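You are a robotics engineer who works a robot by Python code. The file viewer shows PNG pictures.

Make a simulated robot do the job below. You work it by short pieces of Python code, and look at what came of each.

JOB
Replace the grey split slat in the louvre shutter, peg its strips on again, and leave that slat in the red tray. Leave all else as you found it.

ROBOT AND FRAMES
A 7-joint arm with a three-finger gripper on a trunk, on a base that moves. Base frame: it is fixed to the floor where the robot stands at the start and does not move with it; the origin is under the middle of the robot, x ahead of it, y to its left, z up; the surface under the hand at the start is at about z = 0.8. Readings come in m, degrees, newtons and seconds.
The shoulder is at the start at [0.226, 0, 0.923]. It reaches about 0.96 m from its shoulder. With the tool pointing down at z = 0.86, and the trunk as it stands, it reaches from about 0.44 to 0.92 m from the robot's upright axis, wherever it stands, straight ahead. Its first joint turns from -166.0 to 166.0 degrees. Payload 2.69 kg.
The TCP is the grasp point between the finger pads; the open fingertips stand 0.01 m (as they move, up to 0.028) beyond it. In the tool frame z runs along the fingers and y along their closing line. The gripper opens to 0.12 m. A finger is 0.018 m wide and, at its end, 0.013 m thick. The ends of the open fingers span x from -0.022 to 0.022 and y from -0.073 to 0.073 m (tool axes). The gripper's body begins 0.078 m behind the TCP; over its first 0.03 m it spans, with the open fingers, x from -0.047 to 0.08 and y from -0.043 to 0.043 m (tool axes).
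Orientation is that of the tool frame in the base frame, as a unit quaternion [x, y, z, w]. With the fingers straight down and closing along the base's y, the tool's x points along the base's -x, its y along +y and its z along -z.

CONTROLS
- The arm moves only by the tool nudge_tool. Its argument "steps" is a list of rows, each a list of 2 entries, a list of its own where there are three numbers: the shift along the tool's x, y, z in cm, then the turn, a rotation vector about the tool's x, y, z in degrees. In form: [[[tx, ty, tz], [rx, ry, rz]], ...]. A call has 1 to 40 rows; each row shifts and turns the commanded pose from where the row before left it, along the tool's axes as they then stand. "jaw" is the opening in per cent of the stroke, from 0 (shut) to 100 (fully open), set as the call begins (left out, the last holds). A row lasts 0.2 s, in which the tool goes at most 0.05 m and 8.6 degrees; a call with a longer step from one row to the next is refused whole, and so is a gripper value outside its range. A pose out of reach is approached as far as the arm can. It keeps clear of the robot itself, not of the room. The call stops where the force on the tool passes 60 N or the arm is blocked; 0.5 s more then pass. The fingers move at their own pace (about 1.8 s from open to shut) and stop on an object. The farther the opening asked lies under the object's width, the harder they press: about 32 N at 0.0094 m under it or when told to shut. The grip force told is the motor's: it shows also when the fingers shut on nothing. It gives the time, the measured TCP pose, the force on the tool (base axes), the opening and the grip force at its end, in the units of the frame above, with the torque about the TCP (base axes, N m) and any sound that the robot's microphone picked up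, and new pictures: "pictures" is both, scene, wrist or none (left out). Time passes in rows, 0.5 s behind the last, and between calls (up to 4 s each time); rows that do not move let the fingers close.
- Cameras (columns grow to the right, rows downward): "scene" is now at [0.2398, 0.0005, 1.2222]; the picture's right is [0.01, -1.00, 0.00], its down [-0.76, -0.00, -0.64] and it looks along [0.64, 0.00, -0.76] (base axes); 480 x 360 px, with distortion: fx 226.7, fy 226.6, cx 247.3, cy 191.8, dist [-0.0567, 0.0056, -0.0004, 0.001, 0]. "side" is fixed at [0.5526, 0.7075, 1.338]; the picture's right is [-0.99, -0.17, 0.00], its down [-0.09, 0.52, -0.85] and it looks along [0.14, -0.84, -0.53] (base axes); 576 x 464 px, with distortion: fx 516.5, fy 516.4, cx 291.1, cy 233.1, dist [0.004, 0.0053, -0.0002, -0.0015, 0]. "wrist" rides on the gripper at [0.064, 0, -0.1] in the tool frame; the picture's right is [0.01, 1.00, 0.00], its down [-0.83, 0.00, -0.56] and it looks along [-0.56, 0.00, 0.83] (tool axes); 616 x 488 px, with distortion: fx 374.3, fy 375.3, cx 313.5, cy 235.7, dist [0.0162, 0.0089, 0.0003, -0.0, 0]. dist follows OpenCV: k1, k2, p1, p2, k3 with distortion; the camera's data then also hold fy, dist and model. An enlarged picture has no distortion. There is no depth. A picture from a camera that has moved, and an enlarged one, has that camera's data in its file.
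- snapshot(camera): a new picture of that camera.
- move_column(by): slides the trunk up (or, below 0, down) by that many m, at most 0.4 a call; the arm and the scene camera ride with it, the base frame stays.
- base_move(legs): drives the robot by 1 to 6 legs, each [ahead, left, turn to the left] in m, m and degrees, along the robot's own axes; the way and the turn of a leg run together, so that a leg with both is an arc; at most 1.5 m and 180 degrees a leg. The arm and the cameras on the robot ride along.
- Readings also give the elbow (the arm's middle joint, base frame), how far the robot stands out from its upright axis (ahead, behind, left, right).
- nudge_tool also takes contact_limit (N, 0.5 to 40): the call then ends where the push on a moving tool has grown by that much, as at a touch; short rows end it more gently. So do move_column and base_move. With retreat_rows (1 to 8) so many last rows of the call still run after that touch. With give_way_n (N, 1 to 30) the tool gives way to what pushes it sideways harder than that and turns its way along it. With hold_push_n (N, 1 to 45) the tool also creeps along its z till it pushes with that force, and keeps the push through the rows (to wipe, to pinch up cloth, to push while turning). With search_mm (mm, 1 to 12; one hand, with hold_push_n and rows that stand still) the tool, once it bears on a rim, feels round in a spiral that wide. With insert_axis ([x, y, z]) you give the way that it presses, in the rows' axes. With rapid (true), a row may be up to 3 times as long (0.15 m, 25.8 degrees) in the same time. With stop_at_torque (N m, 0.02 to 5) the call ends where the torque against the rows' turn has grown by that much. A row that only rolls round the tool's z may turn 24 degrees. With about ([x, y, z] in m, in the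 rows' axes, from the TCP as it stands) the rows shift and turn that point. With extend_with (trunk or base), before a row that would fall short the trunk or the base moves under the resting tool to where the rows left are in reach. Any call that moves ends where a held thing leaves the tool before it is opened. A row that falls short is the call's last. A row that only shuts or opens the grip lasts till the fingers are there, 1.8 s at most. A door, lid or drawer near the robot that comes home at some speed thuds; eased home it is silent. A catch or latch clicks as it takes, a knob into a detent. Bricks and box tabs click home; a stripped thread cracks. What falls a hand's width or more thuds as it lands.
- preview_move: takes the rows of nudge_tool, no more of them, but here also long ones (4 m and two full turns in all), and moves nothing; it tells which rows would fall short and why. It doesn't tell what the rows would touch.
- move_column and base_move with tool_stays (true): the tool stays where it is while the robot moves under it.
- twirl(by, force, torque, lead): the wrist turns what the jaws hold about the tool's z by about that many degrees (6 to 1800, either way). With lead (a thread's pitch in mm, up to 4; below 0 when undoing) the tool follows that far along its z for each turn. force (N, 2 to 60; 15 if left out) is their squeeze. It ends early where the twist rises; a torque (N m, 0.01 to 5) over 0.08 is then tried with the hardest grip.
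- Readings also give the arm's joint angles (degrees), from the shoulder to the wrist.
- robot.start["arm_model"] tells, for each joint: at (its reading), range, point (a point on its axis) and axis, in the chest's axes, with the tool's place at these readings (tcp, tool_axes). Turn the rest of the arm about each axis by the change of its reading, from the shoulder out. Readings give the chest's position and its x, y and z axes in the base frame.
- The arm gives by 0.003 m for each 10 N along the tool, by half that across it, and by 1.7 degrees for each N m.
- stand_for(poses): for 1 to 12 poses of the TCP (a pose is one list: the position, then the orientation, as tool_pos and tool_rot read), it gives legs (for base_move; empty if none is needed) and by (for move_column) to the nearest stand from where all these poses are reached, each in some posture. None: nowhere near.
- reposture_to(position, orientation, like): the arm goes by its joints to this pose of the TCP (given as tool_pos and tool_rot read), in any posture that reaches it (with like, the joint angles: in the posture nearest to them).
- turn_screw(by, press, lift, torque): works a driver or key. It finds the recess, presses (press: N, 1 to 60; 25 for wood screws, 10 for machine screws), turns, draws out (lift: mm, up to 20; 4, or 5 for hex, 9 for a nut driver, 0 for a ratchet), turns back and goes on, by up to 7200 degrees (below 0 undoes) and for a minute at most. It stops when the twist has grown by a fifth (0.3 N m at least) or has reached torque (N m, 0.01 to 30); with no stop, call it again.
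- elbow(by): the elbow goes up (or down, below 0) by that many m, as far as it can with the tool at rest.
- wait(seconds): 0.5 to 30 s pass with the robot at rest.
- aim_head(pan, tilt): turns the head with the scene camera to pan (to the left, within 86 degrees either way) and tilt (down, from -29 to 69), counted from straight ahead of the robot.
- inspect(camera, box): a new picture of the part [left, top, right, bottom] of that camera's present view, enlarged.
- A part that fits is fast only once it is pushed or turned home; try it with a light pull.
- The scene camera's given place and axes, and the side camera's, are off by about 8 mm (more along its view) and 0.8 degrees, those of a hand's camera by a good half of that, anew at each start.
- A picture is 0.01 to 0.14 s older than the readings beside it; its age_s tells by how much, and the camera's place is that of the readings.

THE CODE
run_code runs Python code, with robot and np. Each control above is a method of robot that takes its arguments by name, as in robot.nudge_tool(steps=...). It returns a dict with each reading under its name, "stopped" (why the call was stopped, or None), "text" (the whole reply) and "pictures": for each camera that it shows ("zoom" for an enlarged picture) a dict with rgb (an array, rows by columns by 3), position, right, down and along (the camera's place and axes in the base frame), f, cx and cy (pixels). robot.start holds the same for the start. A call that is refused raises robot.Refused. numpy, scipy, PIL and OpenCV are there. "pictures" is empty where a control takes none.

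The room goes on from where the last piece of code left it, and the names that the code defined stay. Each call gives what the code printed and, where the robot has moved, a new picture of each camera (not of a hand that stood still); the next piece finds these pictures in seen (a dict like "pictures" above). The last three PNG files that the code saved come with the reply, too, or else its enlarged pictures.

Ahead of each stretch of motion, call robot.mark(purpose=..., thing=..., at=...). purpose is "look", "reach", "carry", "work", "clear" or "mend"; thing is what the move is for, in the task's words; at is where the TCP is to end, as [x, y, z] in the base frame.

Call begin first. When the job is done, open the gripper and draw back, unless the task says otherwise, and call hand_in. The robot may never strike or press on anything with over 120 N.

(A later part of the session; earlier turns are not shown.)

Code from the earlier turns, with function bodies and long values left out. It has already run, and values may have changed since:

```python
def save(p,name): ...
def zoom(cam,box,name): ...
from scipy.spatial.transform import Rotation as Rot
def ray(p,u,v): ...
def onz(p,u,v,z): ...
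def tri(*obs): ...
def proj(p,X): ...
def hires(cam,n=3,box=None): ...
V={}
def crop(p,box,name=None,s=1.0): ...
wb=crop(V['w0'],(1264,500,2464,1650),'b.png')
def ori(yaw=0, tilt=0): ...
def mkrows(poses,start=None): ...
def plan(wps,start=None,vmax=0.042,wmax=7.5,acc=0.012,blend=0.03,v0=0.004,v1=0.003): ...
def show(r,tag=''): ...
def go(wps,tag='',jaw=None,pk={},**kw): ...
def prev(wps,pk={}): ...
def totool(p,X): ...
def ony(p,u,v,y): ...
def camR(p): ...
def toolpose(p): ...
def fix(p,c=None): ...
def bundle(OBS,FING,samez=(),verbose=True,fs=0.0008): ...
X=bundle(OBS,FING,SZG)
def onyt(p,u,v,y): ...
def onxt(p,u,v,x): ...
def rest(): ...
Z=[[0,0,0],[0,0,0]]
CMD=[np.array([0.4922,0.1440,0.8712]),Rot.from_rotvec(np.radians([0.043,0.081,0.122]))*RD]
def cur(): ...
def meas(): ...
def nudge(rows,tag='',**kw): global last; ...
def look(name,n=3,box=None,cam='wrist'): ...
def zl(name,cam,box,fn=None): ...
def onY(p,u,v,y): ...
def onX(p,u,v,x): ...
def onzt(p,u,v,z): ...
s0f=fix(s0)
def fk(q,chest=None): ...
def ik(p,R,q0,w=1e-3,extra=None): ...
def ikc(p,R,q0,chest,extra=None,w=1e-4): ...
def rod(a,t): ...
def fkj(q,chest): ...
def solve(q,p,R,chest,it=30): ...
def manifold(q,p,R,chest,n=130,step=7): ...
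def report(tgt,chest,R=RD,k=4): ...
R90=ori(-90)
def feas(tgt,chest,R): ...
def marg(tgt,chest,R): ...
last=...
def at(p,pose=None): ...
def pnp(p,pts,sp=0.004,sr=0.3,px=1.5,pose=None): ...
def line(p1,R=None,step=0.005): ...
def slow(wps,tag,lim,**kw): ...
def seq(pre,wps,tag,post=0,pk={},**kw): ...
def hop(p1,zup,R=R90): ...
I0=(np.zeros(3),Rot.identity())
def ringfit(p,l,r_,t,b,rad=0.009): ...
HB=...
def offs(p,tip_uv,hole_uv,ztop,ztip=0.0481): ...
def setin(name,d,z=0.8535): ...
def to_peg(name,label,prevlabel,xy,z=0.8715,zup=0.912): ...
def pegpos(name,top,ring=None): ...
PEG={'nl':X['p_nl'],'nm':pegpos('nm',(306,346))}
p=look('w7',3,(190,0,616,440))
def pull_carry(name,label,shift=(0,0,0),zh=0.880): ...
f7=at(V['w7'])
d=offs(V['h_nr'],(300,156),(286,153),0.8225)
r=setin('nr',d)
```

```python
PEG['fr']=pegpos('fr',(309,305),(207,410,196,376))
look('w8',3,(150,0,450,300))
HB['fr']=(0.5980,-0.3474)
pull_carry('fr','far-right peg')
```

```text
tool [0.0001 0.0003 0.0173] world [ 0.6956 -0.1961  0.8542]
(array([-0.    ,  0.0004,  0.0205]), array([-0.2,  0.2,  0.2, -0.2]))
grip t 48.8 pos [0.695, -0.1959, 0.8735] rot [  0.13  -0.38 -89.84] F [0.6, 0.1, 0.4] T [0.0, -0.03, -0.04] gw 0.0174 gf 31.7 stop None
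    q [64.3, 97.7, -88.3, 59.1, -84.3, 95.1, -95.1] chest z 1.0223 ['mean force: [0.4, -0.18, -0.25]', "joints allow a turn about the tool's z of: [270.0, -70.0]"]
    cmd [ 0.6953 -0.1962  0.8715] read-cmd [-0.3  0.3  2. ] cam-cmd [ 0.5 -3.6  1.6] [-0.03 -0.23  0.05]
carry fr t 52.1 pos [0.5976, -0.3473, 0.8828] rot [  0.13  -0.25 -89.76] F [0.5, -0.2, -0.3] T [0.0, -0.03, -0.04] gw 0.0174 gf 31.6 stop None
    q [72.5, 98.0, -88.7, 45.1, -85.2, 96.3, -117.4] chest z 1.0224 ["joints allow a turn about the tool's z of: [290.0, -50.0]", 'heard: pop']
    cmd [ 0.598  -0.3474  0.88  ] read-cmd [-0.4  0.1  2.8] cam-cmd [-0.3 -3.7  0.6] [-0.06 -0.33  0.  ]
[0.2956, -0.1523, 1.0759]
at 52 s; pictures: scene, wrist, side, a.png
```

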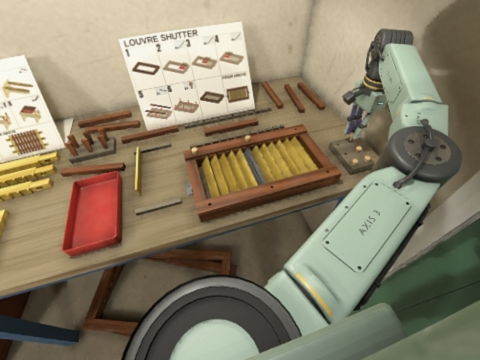

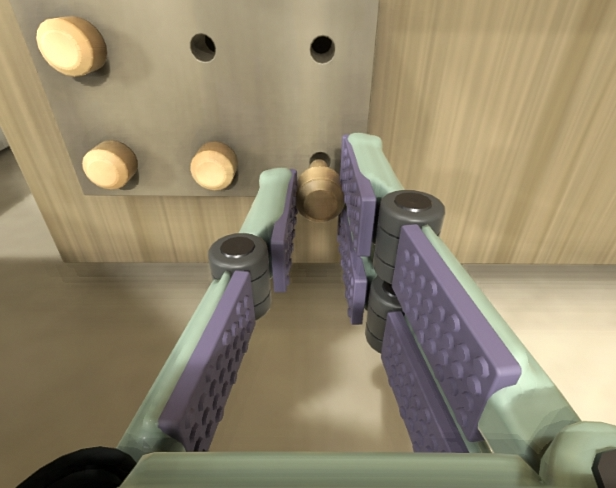

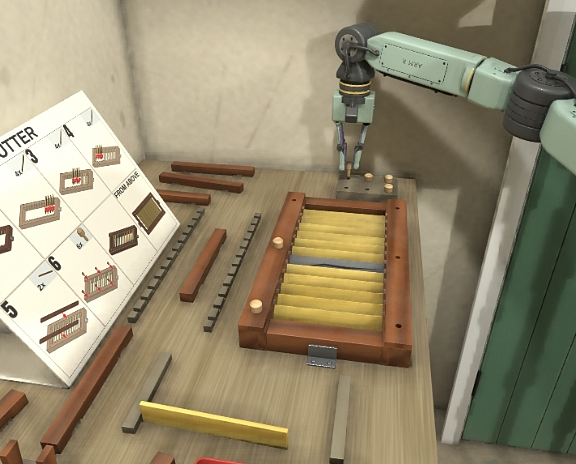

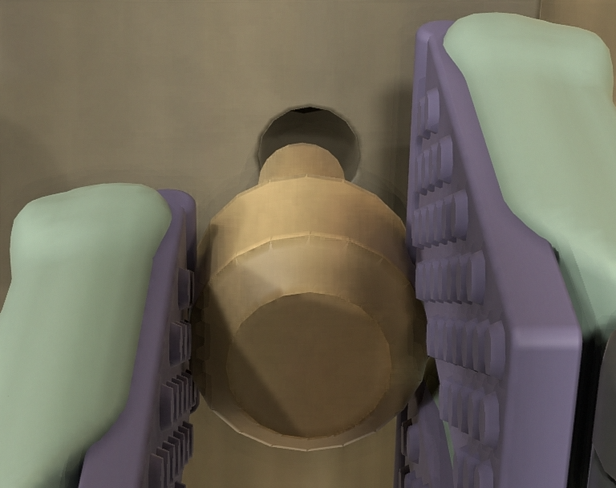

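```python
d=offs(V['h_fr'],(302,143),(309,154),0.8215,ztip=0.0493)
r=setin('fr',d)
if not r['stopped']: to_peg('fm','far-middle peg','far-right peg, left in the block',(0.6954,-0.0255),z=0.871)
```

```text
tip [0.0001 0.0004 0.0493] hole [-0.0007  0.0013  0.0585] shift [ 0.0009 -0.0008 -0.    ]
into fr t 53.6 pos [0.6002, -0.3491, 0.8551] rot [  0.13  -0.13 -89.76] F [-2.4, -0.7, 0.3] T [0.03, 0.04, -0.01] gw 0.0174 gf 32.5 stop None
    q [72.5, 95.9, -89.6, 45.6, -86.0, 94.4, -117.1] chest z 1.0224 ["joints allow a turn about the tool's z of: [290.0, -50.0]"]
    cmd [ 0.5989 -0.3482  0.8535] read-cmd [ 1.3 -0.9  1.6] cam-cmd [ 0.2 -4.4  0.1] [-0.01 -0.15 -0.01]
open t 54.4 pos [0.6003, -0.3493, 0.8545] rot [  0.    -0.13 -89.84] F [-0.5, 0.1, -0.4] T [0.0, 0.02, 0.02] gw 0.0334 gf 0.1 stop None
    q [72.6, 95.9, -89.6, 45.8, -86.0, 94.2, -117.0] chest z 1.0223 ['mean force: [-0.59, -0.19, 0.66]', "joints allow a turn about the tool's z of: [290.0, -50.0]"]
    cmd [ 0.5989 -0.3482  0.8535] read-cmd [ 1.4 -1.1  1. ] cam-cmd [ 2.1 -2.3 -0.3] [ 0.01 -0.16  0.  ]
to fm t 57.9 pos [0.6967, -0.0266, 0.8727] rot [  0.13  -0.13 -89.84] F [0.1, 0.0, 0.7] T [0.02, 0.0, -0.06] gw 0.0334 gf 0.0 stop None
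    q [62.8, 98.6, -87.1, 83.9, -81.9, 93.6, -68.8] chest z 1.0238 ["joints allow a turn about the tool's z of: [250.0, -100.0]"]
    cmd [ 0.6954 -0.0255  0.871 ] read-cmd [ 1.3 -1.1  1.7] cam-cmd [ 0.2 -4.7  0.6] [-0.09 -0.18  0.04]
at 58 s; pictures: scene, wrist, side, a.png
```

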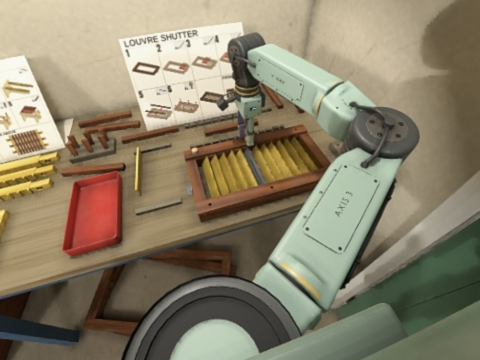

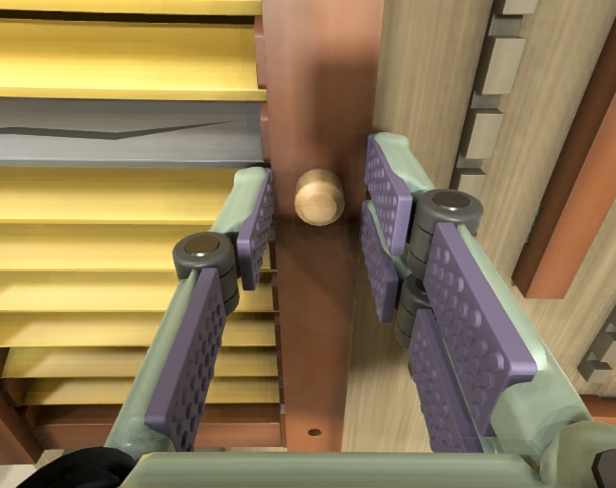

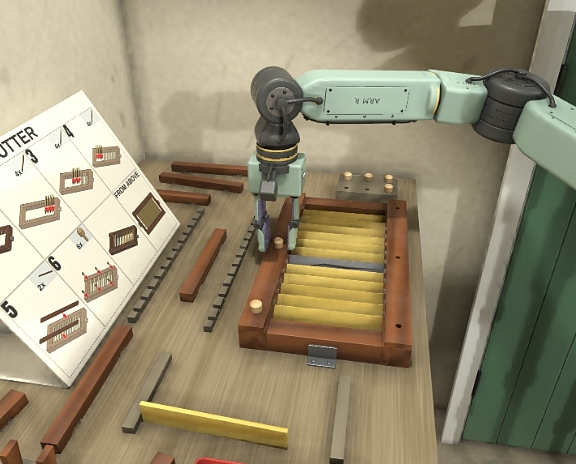

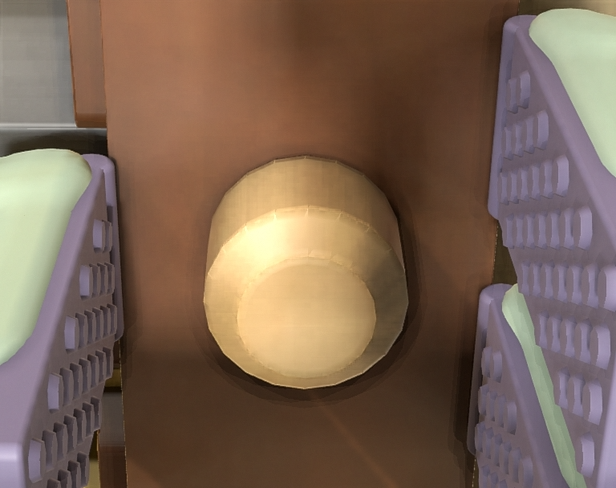

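```python
PEG['fm']=pegpos('fm',(306,317),(204,409,206,388))
look('w9',3,(0,0,450,460))
HB['fm']=(0.5535,-0.3022)
pull_carry('fm','far-middle peg')
```

```text
tool [-0.0008  0.0001  0.0168] world [ 0.6955 -0.0263  0.8542]
(array([-0.0001,  0.0002,  0.0185]), array([-0.4,  0.4,  0.5, -0.5]))
grip t 58.8 pos [0.6966, -0.0268, 0.8726] rot [  0.    -0.13 -89.84] F [0.6, -0.6, 0.0] T [0.02, -0.01, -0.06] gw 0.0172 gf 31.9 stop None
    q [62.9, 98.6, -87.1, 83.9, -81.9, 93.6, -68.8] chest z 1.0238 ['mean force: [-0.03, -0.25, 0.51]', "joints allow a turn about the tool's z of: [250.0, -100.0]"]
    cmd [ 0.6954 -0.0255  0.871 ] read-cmd [ 1.2 -1.3  1.6] cam-cmd [ 0.1 -4.8  0.5] [-0.08 -0.16  0.01]
carry fm t 62.7 pos [0.5522, -0.3035, 0.8807] rot [  0.13  -0.13 -89.84] F [0.2, 0.2, 0.8] T [0.0, -0.02, 0.0] gw 0.0172 gf 32.3 stop None
    q [85.7, 97.5, -85.8, 70.3, -84.3, 96.3, -105.2] chest z 1.0238 ["joints allow a turn about the tool's z of: [280.0, -60.0]", 'heard: pop']
    cmd [ 0.5535 -0.3022  0.88  ] read-cmd [-1.3 -1.3  0.7] cam-cmd [ 0.  -4.3  0.1] [-0.12 -0.17  0.04]
[0.2167, -0.1782, 1.0714]
at 63 s; pictures: scene, wrist, side, a.png
```

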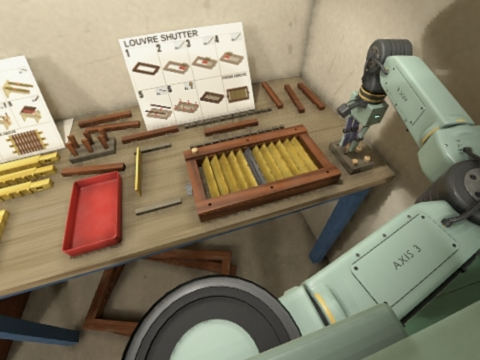

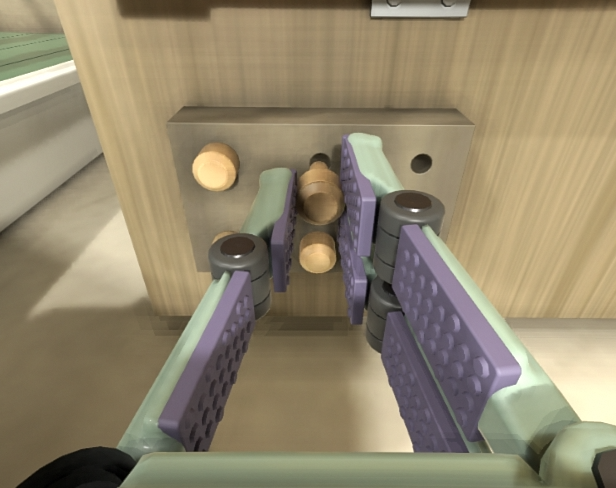

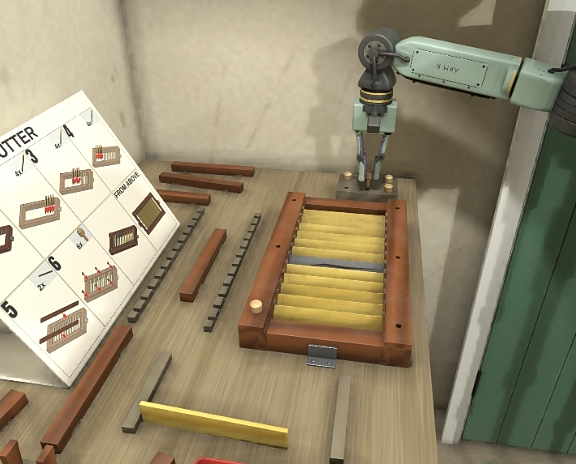

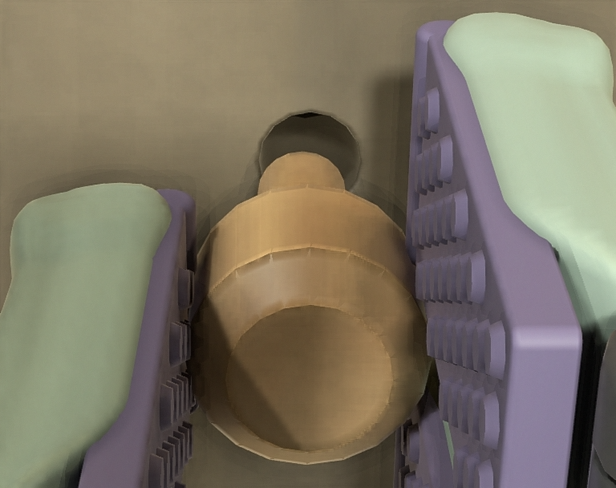

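```python
d=offs(V['h_fm'],(302,152),(310,160),0.8225)
r=setin('fm',d*0.55)
if not r['stopped']: to_peg('fl','far-left peg','far-middle peg, left in the block',(0.6955,0.1442),z=0.8712)
```

```text
tip [-0.0002  0.0003  0.0481] hole [-0.0008  0.0013  0.0575] shift [ 0.001  -0.0007  0.    ]
into fm t 64.3 pos [0.5535, -0.3031, 0.8562] rot [ -0.13  -0.25 -89.84] F [0.1, -2.6, 0.9] T [-0.07, -0.01, 0.01] gw 0.0172 gf 32.0 stop None
    q [85.8, 95.7, -87.2, 71.2, -85.7, 94.3, -104.6] chest z 1.0238 ["joints allow a turn about the tool's z of: [280.0, -60.0]"]
    cmd [ 0.5541 -0.3026  0.8535] read-cmd [-0.6 -0.5  2.7] cam-cmd [ 0.7 -4.   1.2] [-0.28 -0.22  0.02]
open t 65.0 pos [0.5548, -0.3025, 0.8557] rot [  0.    -0.25 -89.84] F [-1.1, -1.2, 1.2] T [-0.01, -0.01, 0.02] gw 0.0334 gf 0.1 stop None
    q [85.9, 95.6, -87.3, 71.4, -85.7, 94.2, -104.5] chest z 1.0238 ['mean force: [-0.2, -1.2, 0.38]', "joints allow a turn about the tool's z of: [280.0, -60.0]"]
    cmd [ 0.5541 -0.3026  0.8535] read-cmd [0.7 0.1 2.2] cam-cmd [ 1.1 -1.1 -0.3] [-0.08 -0.19 -0.04]
to fl t 69.3 pos [0.696, 0.1421, 0.875] rot [  0.    -0.25 -89.84] F [0.1, -0.3, -0.4] T [-0.02, 0.03, 0.0] gw 0.0334 gf 0.0 stop None
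    q [50.4, 101.3, -88.3, 92.7, -78.8, 91.1, -47.7] chest z 1.0238 ["joints allow a turn about the tool's z of: [220.0, -120.0]"]
    cmd [0.6955 0.1442 0.8712] read-cmd [ 0.5 -2.1  3.8] cam-cmd [ 1.1 -3.9  1.1] [-0.18 -0.16 -0.1 ]
at 69 s; pictures: scene, wrist, side, a.png
```

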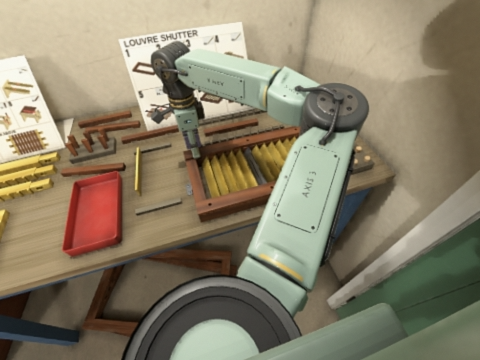

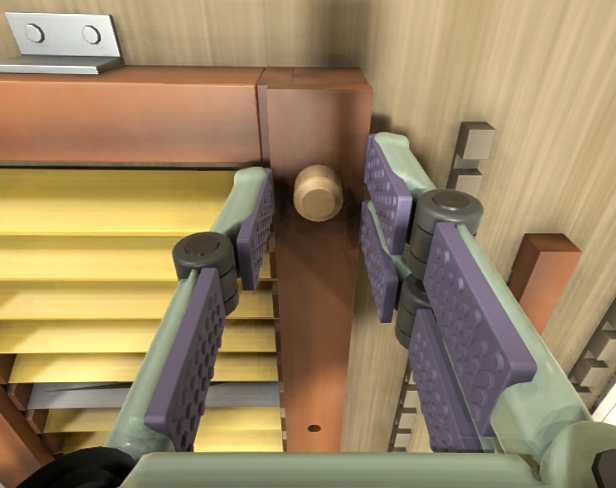

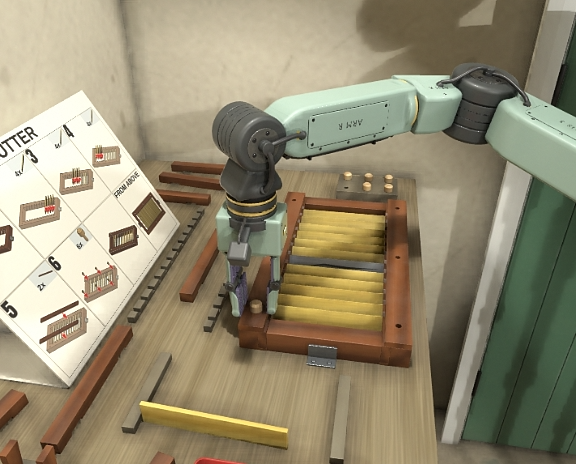

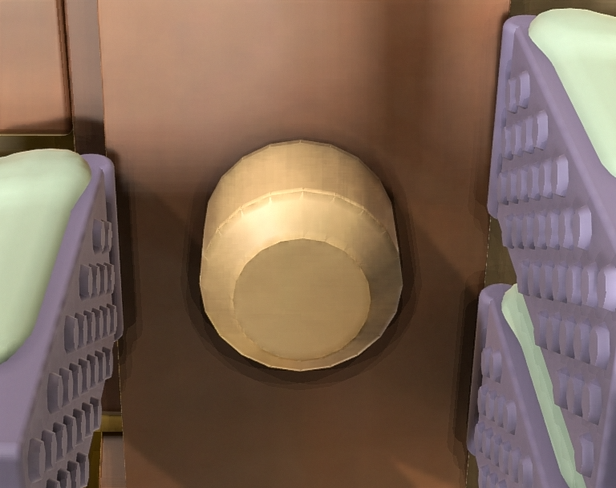

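```python
PEG['fl']=pegpos('fl',(302,299),(200,403,189,370))
look('w10',3,(0,0,450,460))
HB['fl']=(0.5985,-0.3027)
pull_carry('fl','far-left peg')
```

```text
tool [ 0.0009 -0.0003  0.017 ] world [0.6952 0.1451 0.8542]
(array([ 0.0005, -0.0003,  0.0206]), array([-0.3,  0.3,  0.3, -0.3]))
grip t 70.4 pos [0.6956, 0.142, 0.875] rot [  0.    -0.13 -89.92] F [-2.2, -0.9, 0.9] T [-0.01, 0.06, -0.02] gw 0.0172 gf 32.3 stop None
    q [50.4, 101.3, -88.3, 92.7, -78.8, 91.1, -47.6] chest z 1.0238 ['mean force: [-0.58, 0.11, 0.21]', "joints allow a turn about the tool's z of: [220.0, -120.0]"]
    cmd [0.6955 0.1442 0.8712] read-cmd [ 0.1 -2.2  3.8] cam-cmd [ 0.6 -3.9  1.1] [-0.18 -0.09 -0.15]
carry fl t 75.1 pos [0.6004, -0.3032, 0.8815] rot [  0.    -0.25 -89.84] F [0.5, 0.4, 0.5] T [-0.01, -0.01, -0.03] gw 0.0172 gf 32.2 stop None
    q [76.9, 97.8, -86.9, 59.2, -84.9, 96.4, -107.5] chest z 1.0221 ["joints allow a turn about the tool's z of: [280.0, -60.0]", 'heard: pop']
    cmd [ 0.5985 -0.3027  0.88  ] read-cmd [ 1.9 -0.5  1.5] cam-cmd [ 2.1 -4.8  0.8] [-0.02 -0.35 -0.02]
[0.2681, -0.1622, 1.0728]
at 75 s; pictures: scene, wrist, side, a.png
```

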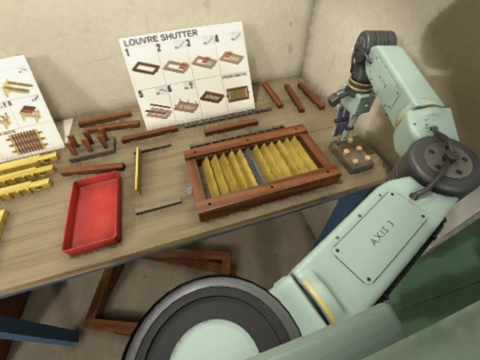

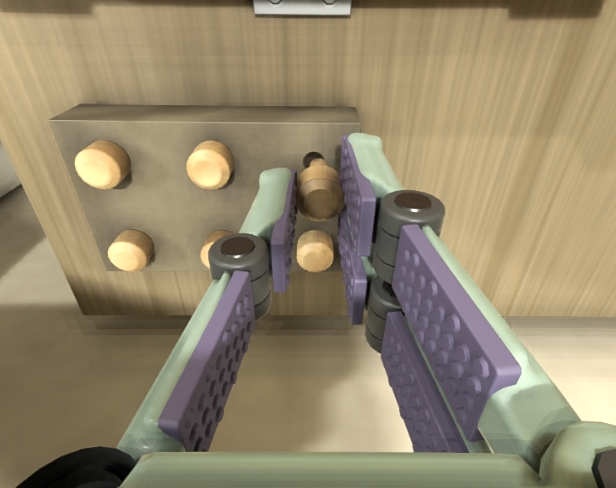

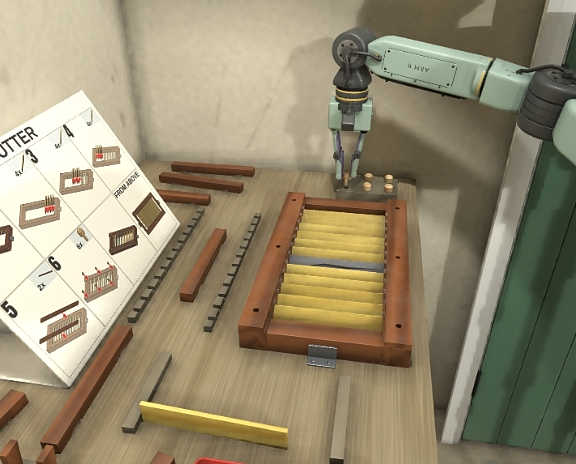

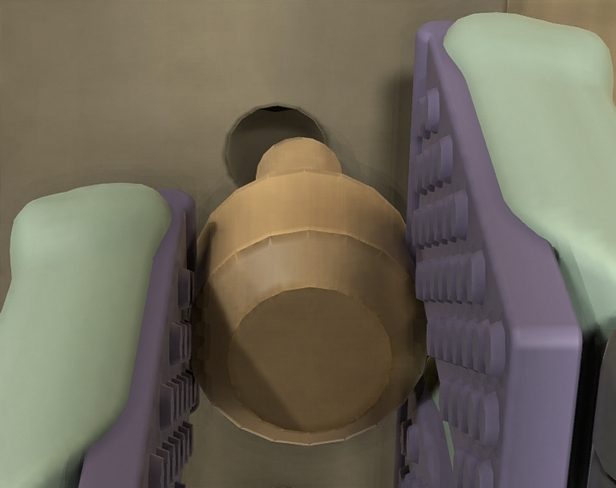

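```python
d=offs(V['h_fl'],(299,137),(275,153),0.8215,ztip=0.0493)
e=np.array(last['tool_pos'])-cur()[0]
d2=d+np.r_[e[:2]-[0.0003,-0.0008],0];print(d2)
r=setin('fl',d2)
```

```text
tip [0.0007 0.0001 0.0493] hole [-0.0006 -0.0018  0.0585] shift [-0.0019 -0.0013  0.    ]
[-0.0003 -0.001   0.    ]
into fl t 76.7 pos [0.5997, -0.3041, 0.8563] rot [  0.    -0.25 -89.84] F [-0.9, 0.5, -0.4] T [-0.01, 0.0, 0.0] gw 0.0172 gf 31.8 stop None
    q [77.6, 95.8, -88.0, 60.4, -86.0, 94.4, -107.1] chest z 1.0221 ["joints allow a turn about the tool's z of: [280.0, -60.0]"]
    cmd [ 0.5982 -0.3037  0.8535] read-cmd [ 1.5 -0.4  2.8] cam-cmd [ 1.5 -5.   1.2] [-0.26 -0.26 -0.01]
at 77 s; pictures: scene, wrist, side
```

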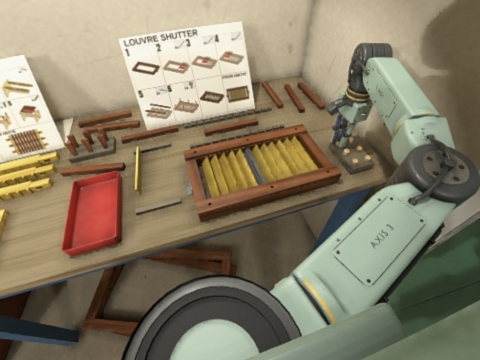

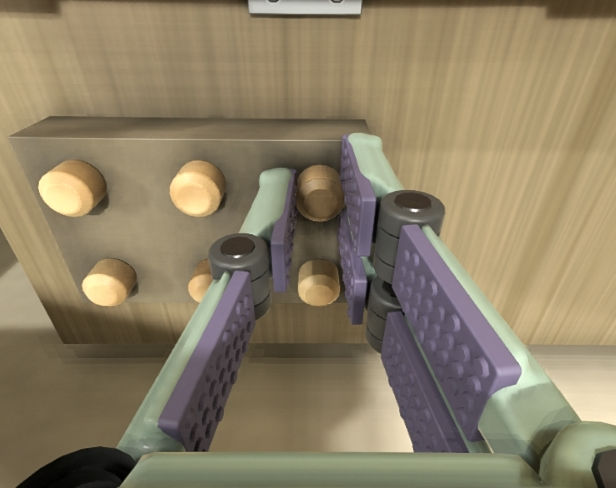

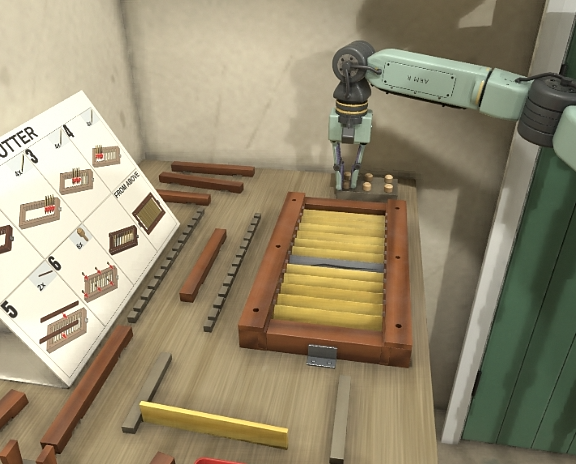

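```python
print('poster',onz(s0f,0,965,0.798),onz(s0f,402,383,0.798))
wbf=fix(wb);print('beam',onz(wbf,55,978,0.798),onz(wbf,597,978,0.798),'bar far',onz(wbf,168,866,0.8096),onz(wbf,539,866,0.8096),onz(wbf,169,895,0.8096))
R180=ori(-180)
p0,_=cur()
robot.mark(purpose='clear',thing='far-left peg, left in the block',at=[p0[0],p0[1],0.895])
seq(1,[([p0[0],p0[1],0.895],R90)],'open+up',jaw=28,pk=dict(acc=0.009,v1=0.008))
robot.mark(purpose='reach',thing='near strip',at=[0.4925,-0.026,0.864])
go([([p0[0]-0.005,p0[1]+0.03,0.908],R90,0.03),([0.4924,-0.026,0.905],R90,0.025),([0.4924,-0.026,0.8645],R90)],'to near strip',jaw=42,pk=dict(acc=0.009,v0=0.008))
p=look('w11',3,(100,0,540,460)); save(p,'a.png')
zl('s11','side',[330,170,450,290],'b.png')
```

```text
poster [0.9164 0.2061 0.798 ] [ 0.9122 -0.1213  0.798 ]
beam [0.877  0.1835 0.798 ] [0.8766 0.3842 0.798 ] bar far [0.8022 0.2181 0.8096] [0.8018 0.3428 0.8096] [0.8168 0.2196 0.8096]
open+up t 78.5 pos [0.599, -0.302, 0.8971] rot [  0.    -0.25 -89.84] F [0.1, 0.8, 0.6] T [0.0, 0.0, 0.0] gw 0.0338 gf 0.0 stop None
    q [77.1, 99.0, -86.3, 59.2, -84.2, 97.5, -107.5] chest z 1.0221 ["joints allow a turn about the tool's z of: [280.0, -60.0]"]
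    cmd [ 0.5982 -0.3037  0.895 ] read-cmd [0.8 1.7 2.1] cam-cmd [ 0.3 -1.2  1.3] [-0.12 -0.28 -0.01]
to near strip t 81.4 pos [0.4931, -0.027, 0.8664] rot [  0.    -0.25 -89.84] F [0.3, -0.9, 1.1] T [0.03, 0.01, 0.04] gw 0.0506 gf 0.0 stop None
    q [94.0, 99.2, -81.8, 123.8, -78.0, 91.5, -59.6] chest z 1.0221 ["joints allow a turn about the tool's z of: [140.0, -110.0]"]
    cmd [ 0.4924 -0.026   0.8645] read-cmd [ 0.7 -1.   1.9] cam-cmd [ 0.7 -3.1  1.5] [-0.16 -0.3   0.01]
at 81 s; pictures: scene, wrist, side, a.png, b.png
```

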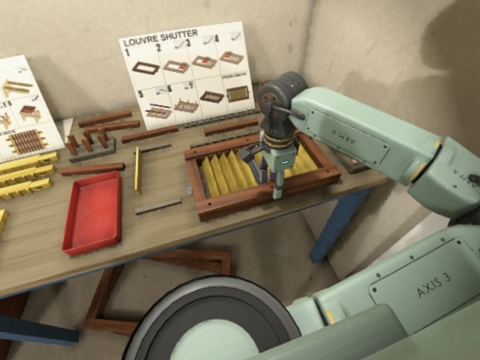

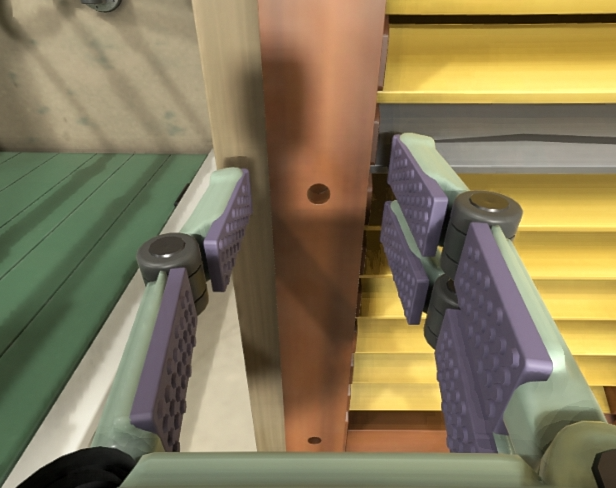

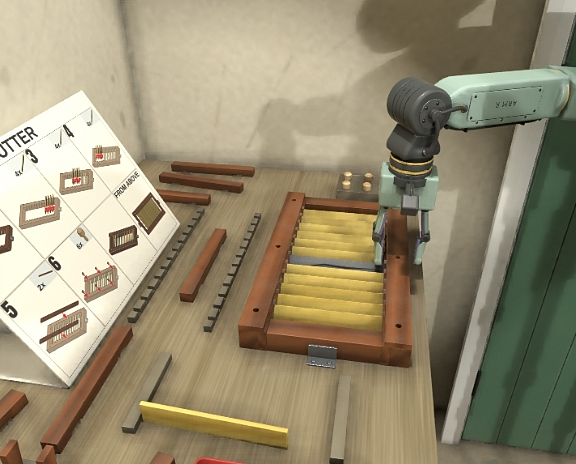

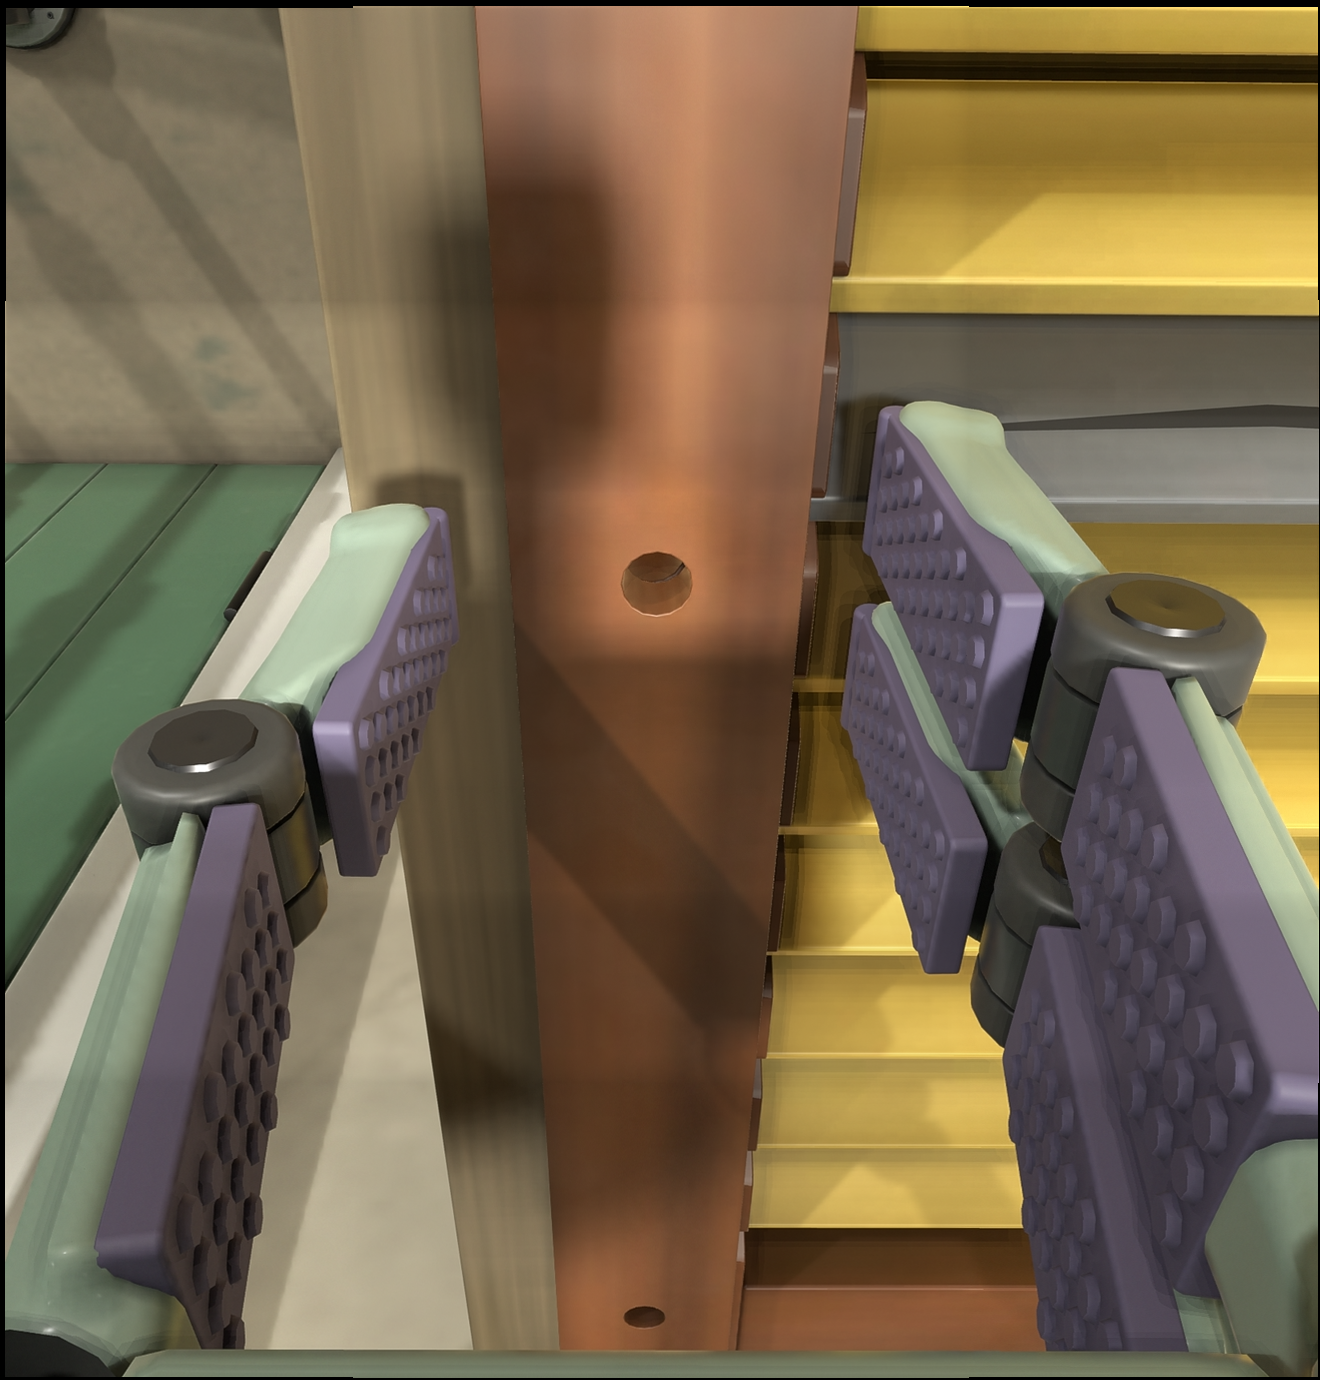

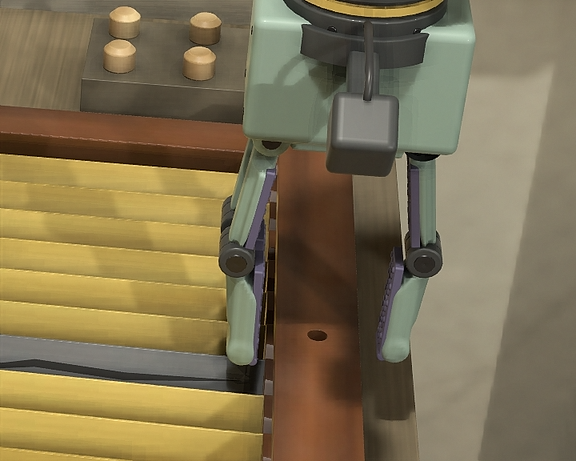

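```python
q=at(V['w11'],I0)
for z in (0.022,0.023,0.024):
    a,b,c,d_=[onz(q,*uv,z) for uv in [(477,10),(857,10),(560,1345),(735,1345)]]
    h1,h2=onz(q,657,584,z),onz(q,644,1317,z)
    print(z,'w',b[1]-a[1],d_[1]-c[1],'centre',(a+b)/2,(c+d_)/2,'holes',h1,h2,h1[0]-h2[0])
print('tips',onX(q,444,511,0.009),onX(q,458,638,-0.009),onX(q,880,409,0.022),onX(q,841,724,-0.022))
```

```text
0.022 w 0.03478551611958458 0.03647004886934241 centre [ 0.0608 -0.0004  0.022 ] [-0.1755  0.0014  0.022 ] holes [ 0.002  -0.0002  0.022 ] [-0.1645  0.0005  0.022 ] 0.16652610673079418
0.023 w 0.03507314531148291 0.036771606869767645 centre [ 0.0608 -0.0004  0.023 ] [-0.1775  0.0014  0.023 ] holes [ 0.0015 -0.0001  0.023 ] [-0.1664  0.0005  0.023 ] 0.16790305250742982
0.024 w 0.03536077450338124 0.03707316487019287 centre [ 0.0608 -0.0004  0.024 ] [-0.1795  0.0015  0.024 ] holes [ 0.001  -0.0001  0.024 ] [-0.1683  0.0006  0.024 ] 0.16927999828406548
tips [ 0.009  -0.0259  0.0271] [-0.009  -0.0257  0.0277] [0.022  0.0252 0.0272] [-0.022   0.0256  0.0273]
at 81 s; pictures: none, as the robot has not moved
```

```python
robot.mark(purpose='reach',thing='near strip',at=[0.4922,-0.026,0.8628])
p0,R0=cur()
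r=nudge(mkrows([(p0+[-0.0002,0,-0.0017],R0)])+[Z]*4,'grip strip',jaw=0)
GS={'near':dict(cmd=cur(),read=np.array(r['tool_pos']))}
p=look('w12',3,(200,0,440,460)); save(p,'a.png')
zl('s12','side',[370,225,440,285],'b.png')
```

```text
grip strip t 82.5 pos [0.492, -0.0282, 0.8661] rot [  0.    -0.13 -89.84] F [0.8, -1.0, -0.9] T [0.02, 0.01, 0.01] gw 0.0362 gf 31.5 stop None
    q [94.0, 99.1, -82.0, 123.8, -78.2, 91.4, -59.7] chest z 1.0221 ['mean force: [-0.01, 0.11, 0.09]', "joints allow a turn about the tool's z of: [140.0, -110.0]"]
    cmd [ 0.4922 -0.026   0.8628] read-cmd [-0.2 -2.2  3.3] cam-cmd [ 1.1 -4.6  1.6] [-0.22 -0.25 -0.  ]
at 83 s; pictures: scene, wrist, side, a.png, b.png
```

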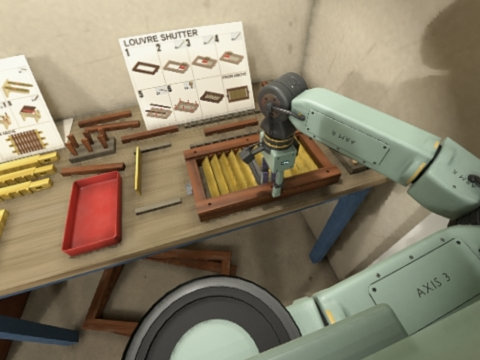

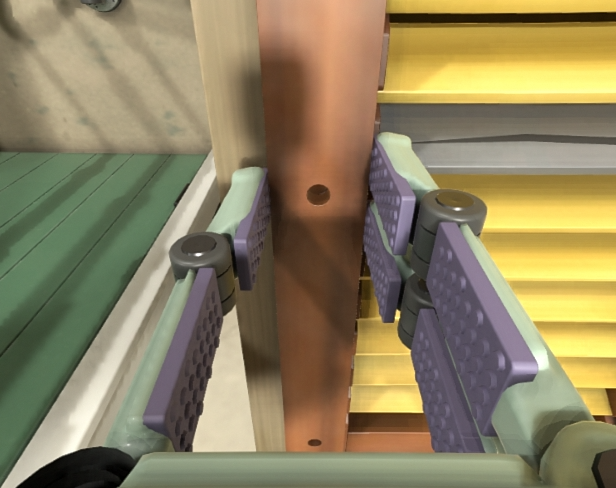

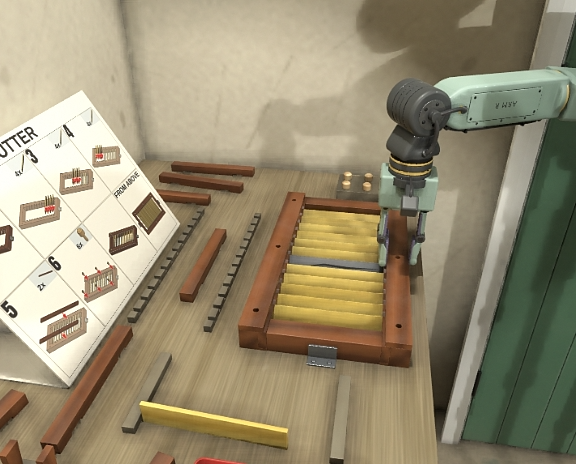

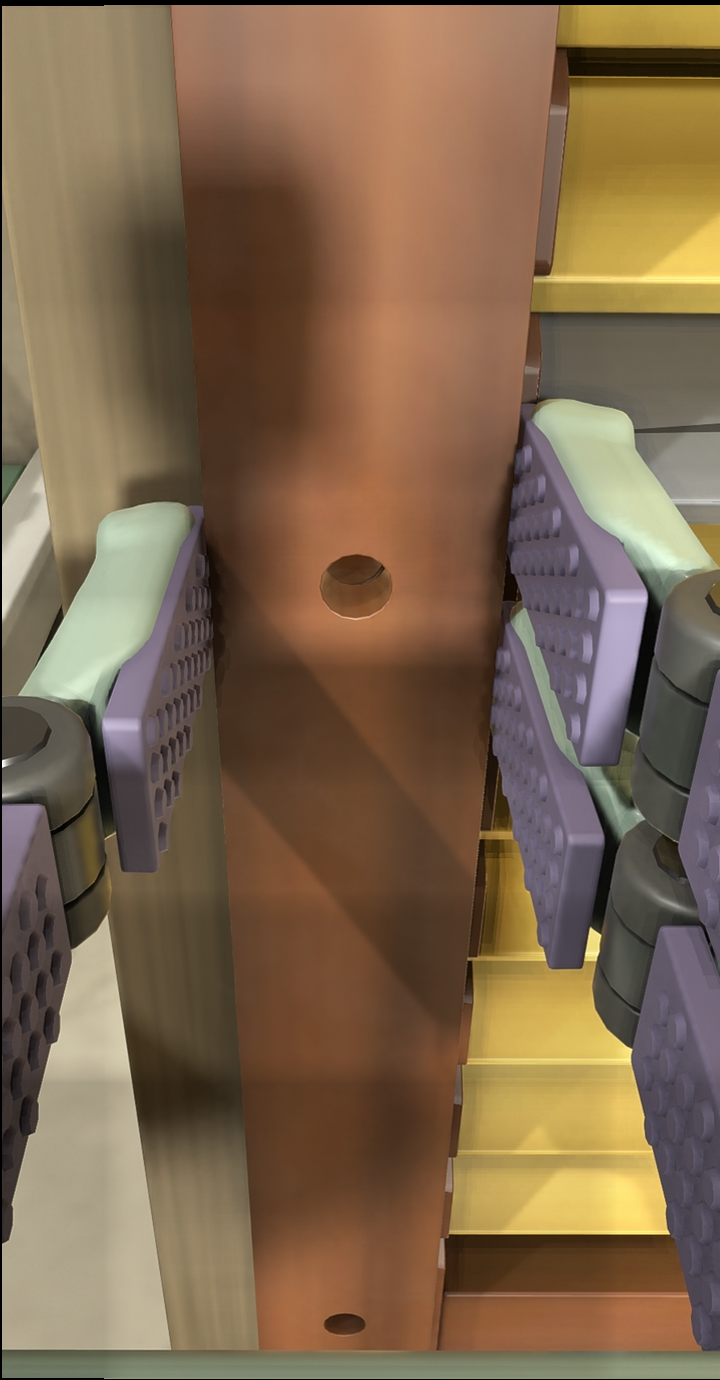

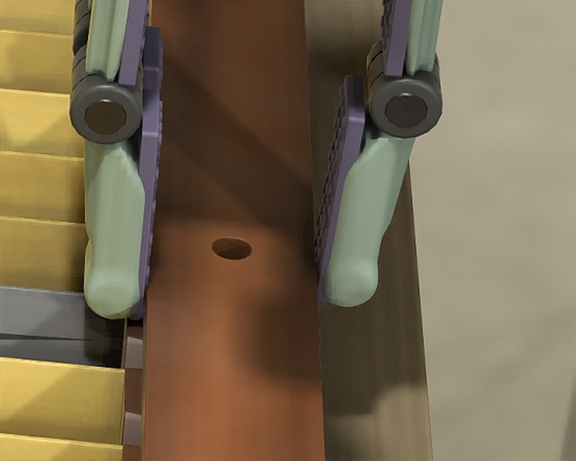

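```python
STK=np.array([0.662,0.252])
def lift_then(wps,tag,steps=(0.002,0.005,0.010,0.017),pk={},**kw):
    p0,R0=cur();first=[(p0+[0,0,d],R0) for d in steps]
    k=dict(v0=0.009,acc=0.008,vmax=0.036,wmax=7);k.update(pk)
    return nudge(mkrows(first+plan(wps,start=first[-1],**k)),tag,**kw)
p0,R0=cur()
robot.mark(purpose='carry',thing='near strip to the bearers',at=[STK[0],STK[1],0.839])
wps=[([p0[0],p0[1],0.91],R0,0.02),([STK[0],STK[1],0.905],R180,0.025),([STK[0],STK[1],0.848],R180)]
print(robot.preview_move(steps=mkrows(plan(wps)))['text'])
lift_then(wps,'carry near strip')
print(last['elbow'])
```

```text
every row is in reach
carry near strip t 87.4 pos [0.6618, 0.2505, 0.8482] rot [   0.72    0.36 -179.65] F [-0.1, 0.3, -1.4] T [0.0, -0.02, 0.02] gw 0.0362 gf 31.3 stop None
    q [42.2, 106.2, -94.3, 100.7, -74.9, 82.6, 56.4] chest z 1.0217 ["joints allow a turn about the tool's z of: [120.0, -230.0]"]
    cmd [0.662 0.252 0.848] read-cmd [-0.2 -1.5  0.2] cam-cmd [-4.5 -4.1 -0.3] [ 0.17 -0.35  0.19]
[0.4329, -0.0289, 1.1164]
at 87 s; pictures: scene, wrist, side
```

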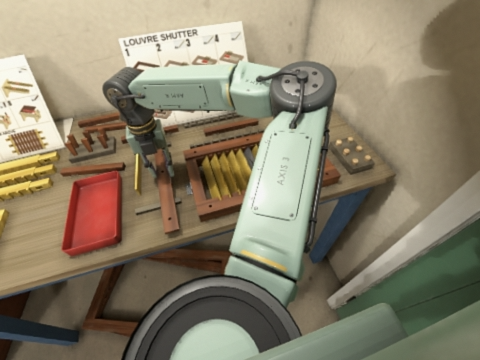

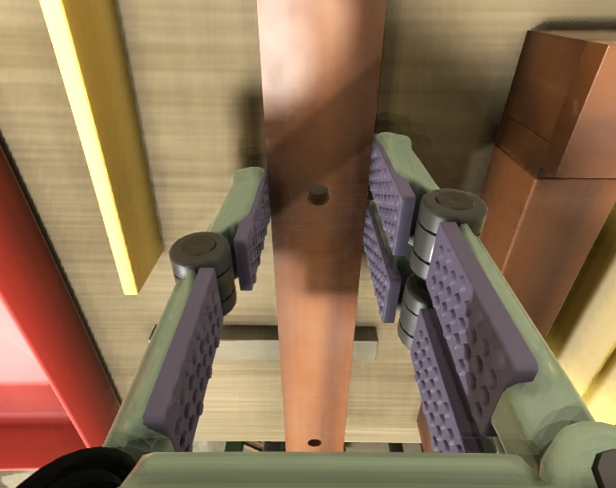

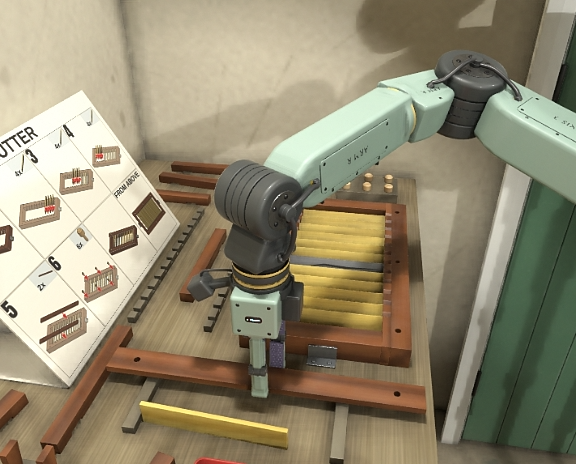

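```python
BIAS=np.array([0.0003,-0.0008,0.0016])
def resync(r,rot=False):
    CMD[0]=np.array(r['tool_pos'])-BIAS
    print('    resynced cmd',CMD[0])
def show(r,tag=''):
    R=Rot.from_quat(r['tool_rot']); z=R.apply([0,0,1]);x=R.apply([1,0,0])
    print(tag,'t',r['t'],'pos',r['tool_pos'],'z-axis',np.round(z,3),'x-axis',np.round(x,3),'F',r['force'],'T',r['torque'],'gw',r['grip_width'],'gf',r['grasp_force'],'stop',r['stopped'])
    ex=[l for l in r['text'].split('\n') if not l.startswith(('t:','tool_','force:','torque:','grip_w','grasp_f','joint a','joints allow','elbow','trunk','robot x','stands','chest','head pan'))]
    print('    q',r['joint angles'],ex if ex else '')
p0,R0=cur()
r=nudge(mkrows(line(p0+[0,0,-0.0085],step=0.0018)),'set down',contact_limit=3)
```

```text
set down t 88.7 pos [0.6617, 0.2523, 0.8417] z-axis [-0.     0.004 -1.   ] x-axis [1.    0.006 0.   ] F [1.3, -0.5, 1.9] T [-0.02, 0.23, 0.0] gw 0.0362 gf 32.3 stop None
    q [41.9, 105.6, -95.0, 100.4, -75.3, 82.3, 56.3] 
    cmd [0.662  0.252  0.8395] read-cmd [-0.3  0.3  2.2] cam-cmd [-3.6 -3.6  2.3] [0.08 0.03 0.29]
at 89 s; pictures: scene, wrist, side
```

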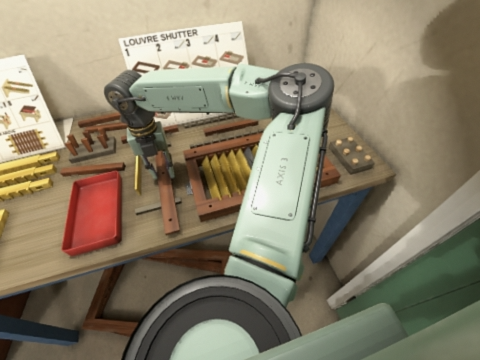

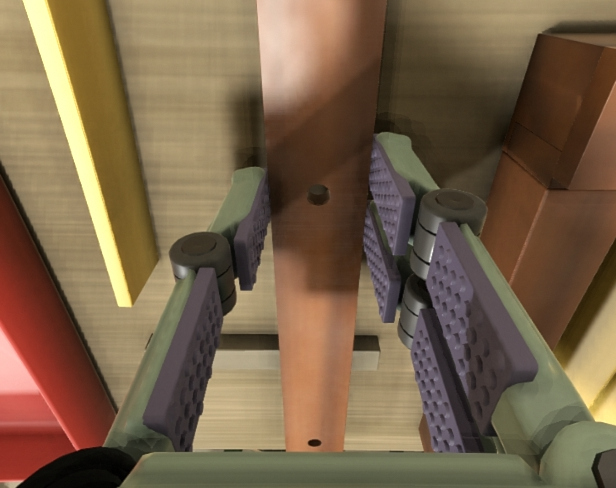

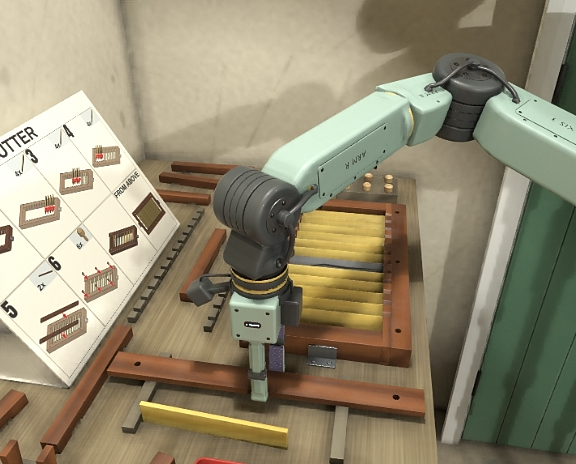

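```python
GS['near']['down']=cur();GS['near']['downread']=np.array(last['tool_pos'])
look('w13',3,(0,0,616,460))
p0,R0=cur()
robot.mark(purpose='clear',thing='near strip, left on the bearers',at=[p0[0],p0[1],0.89])
nudge([Z],'open',jaw=42)
robot.mark(purpose='reach',thing='far strip',at=[0.6953,-0.026,0.8622])
go([([p0[0],p0[1],0.90],R0,0.025),([0.6953,-0.026,0.905],R90,0.025),([0.6953,-0.026,0.8622],R90)],'to far strip',pk=dict(acc=0.009))
p=look('w14',3,(0,0,540,460)); save(p,'a.png')
```

```text
open t 89.5 pos [0.6622, 0.2505, 0.8418] z-axis [ 0.008  0.    -1.   ] x-axis [1.    0.004 0.008] F [0.0, 0.0, 0.1] T [0.02, 0.0, 0.01] gw 0.0502 gf 0.0 stop None
    q [42.0, 105.7, -95.1, 100.8, -75.7, 82.0, 56.6] ['mean force: [0.11, -0.24, 0.39]']
    cmd [0.662  0.252  0.8395] read-cmd [ 0.2 -1.5  2.3] cam-cmd [-2.7 -3.3  0.8] [ 0.04 -0.46  0.31]
to far strip t 93.6 pos [0.6946, -0.0272, 0.8626] z-axis [ 0.003 -0.    -1.   ] x-axis [0.006 1.    0.   ] F [0.5, 0.0, -0.5] T [-0.02, -0.04, 0.0] gw 0.0502 gf 0.0 stop None
    q [63.0, 97.9, -87.3, 84.2, -82.4, 93.2, -68.5] 
    cmd [ 0.6953 -0.026   0.8622] read-cmd [-0.7 -1.2  0.4] cam-cmd [ 0.2 -3.3  1.3] [ 0.01 -0.35 -0.28]
at 94 s; pictures: scene, wrist, side, a.png
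```

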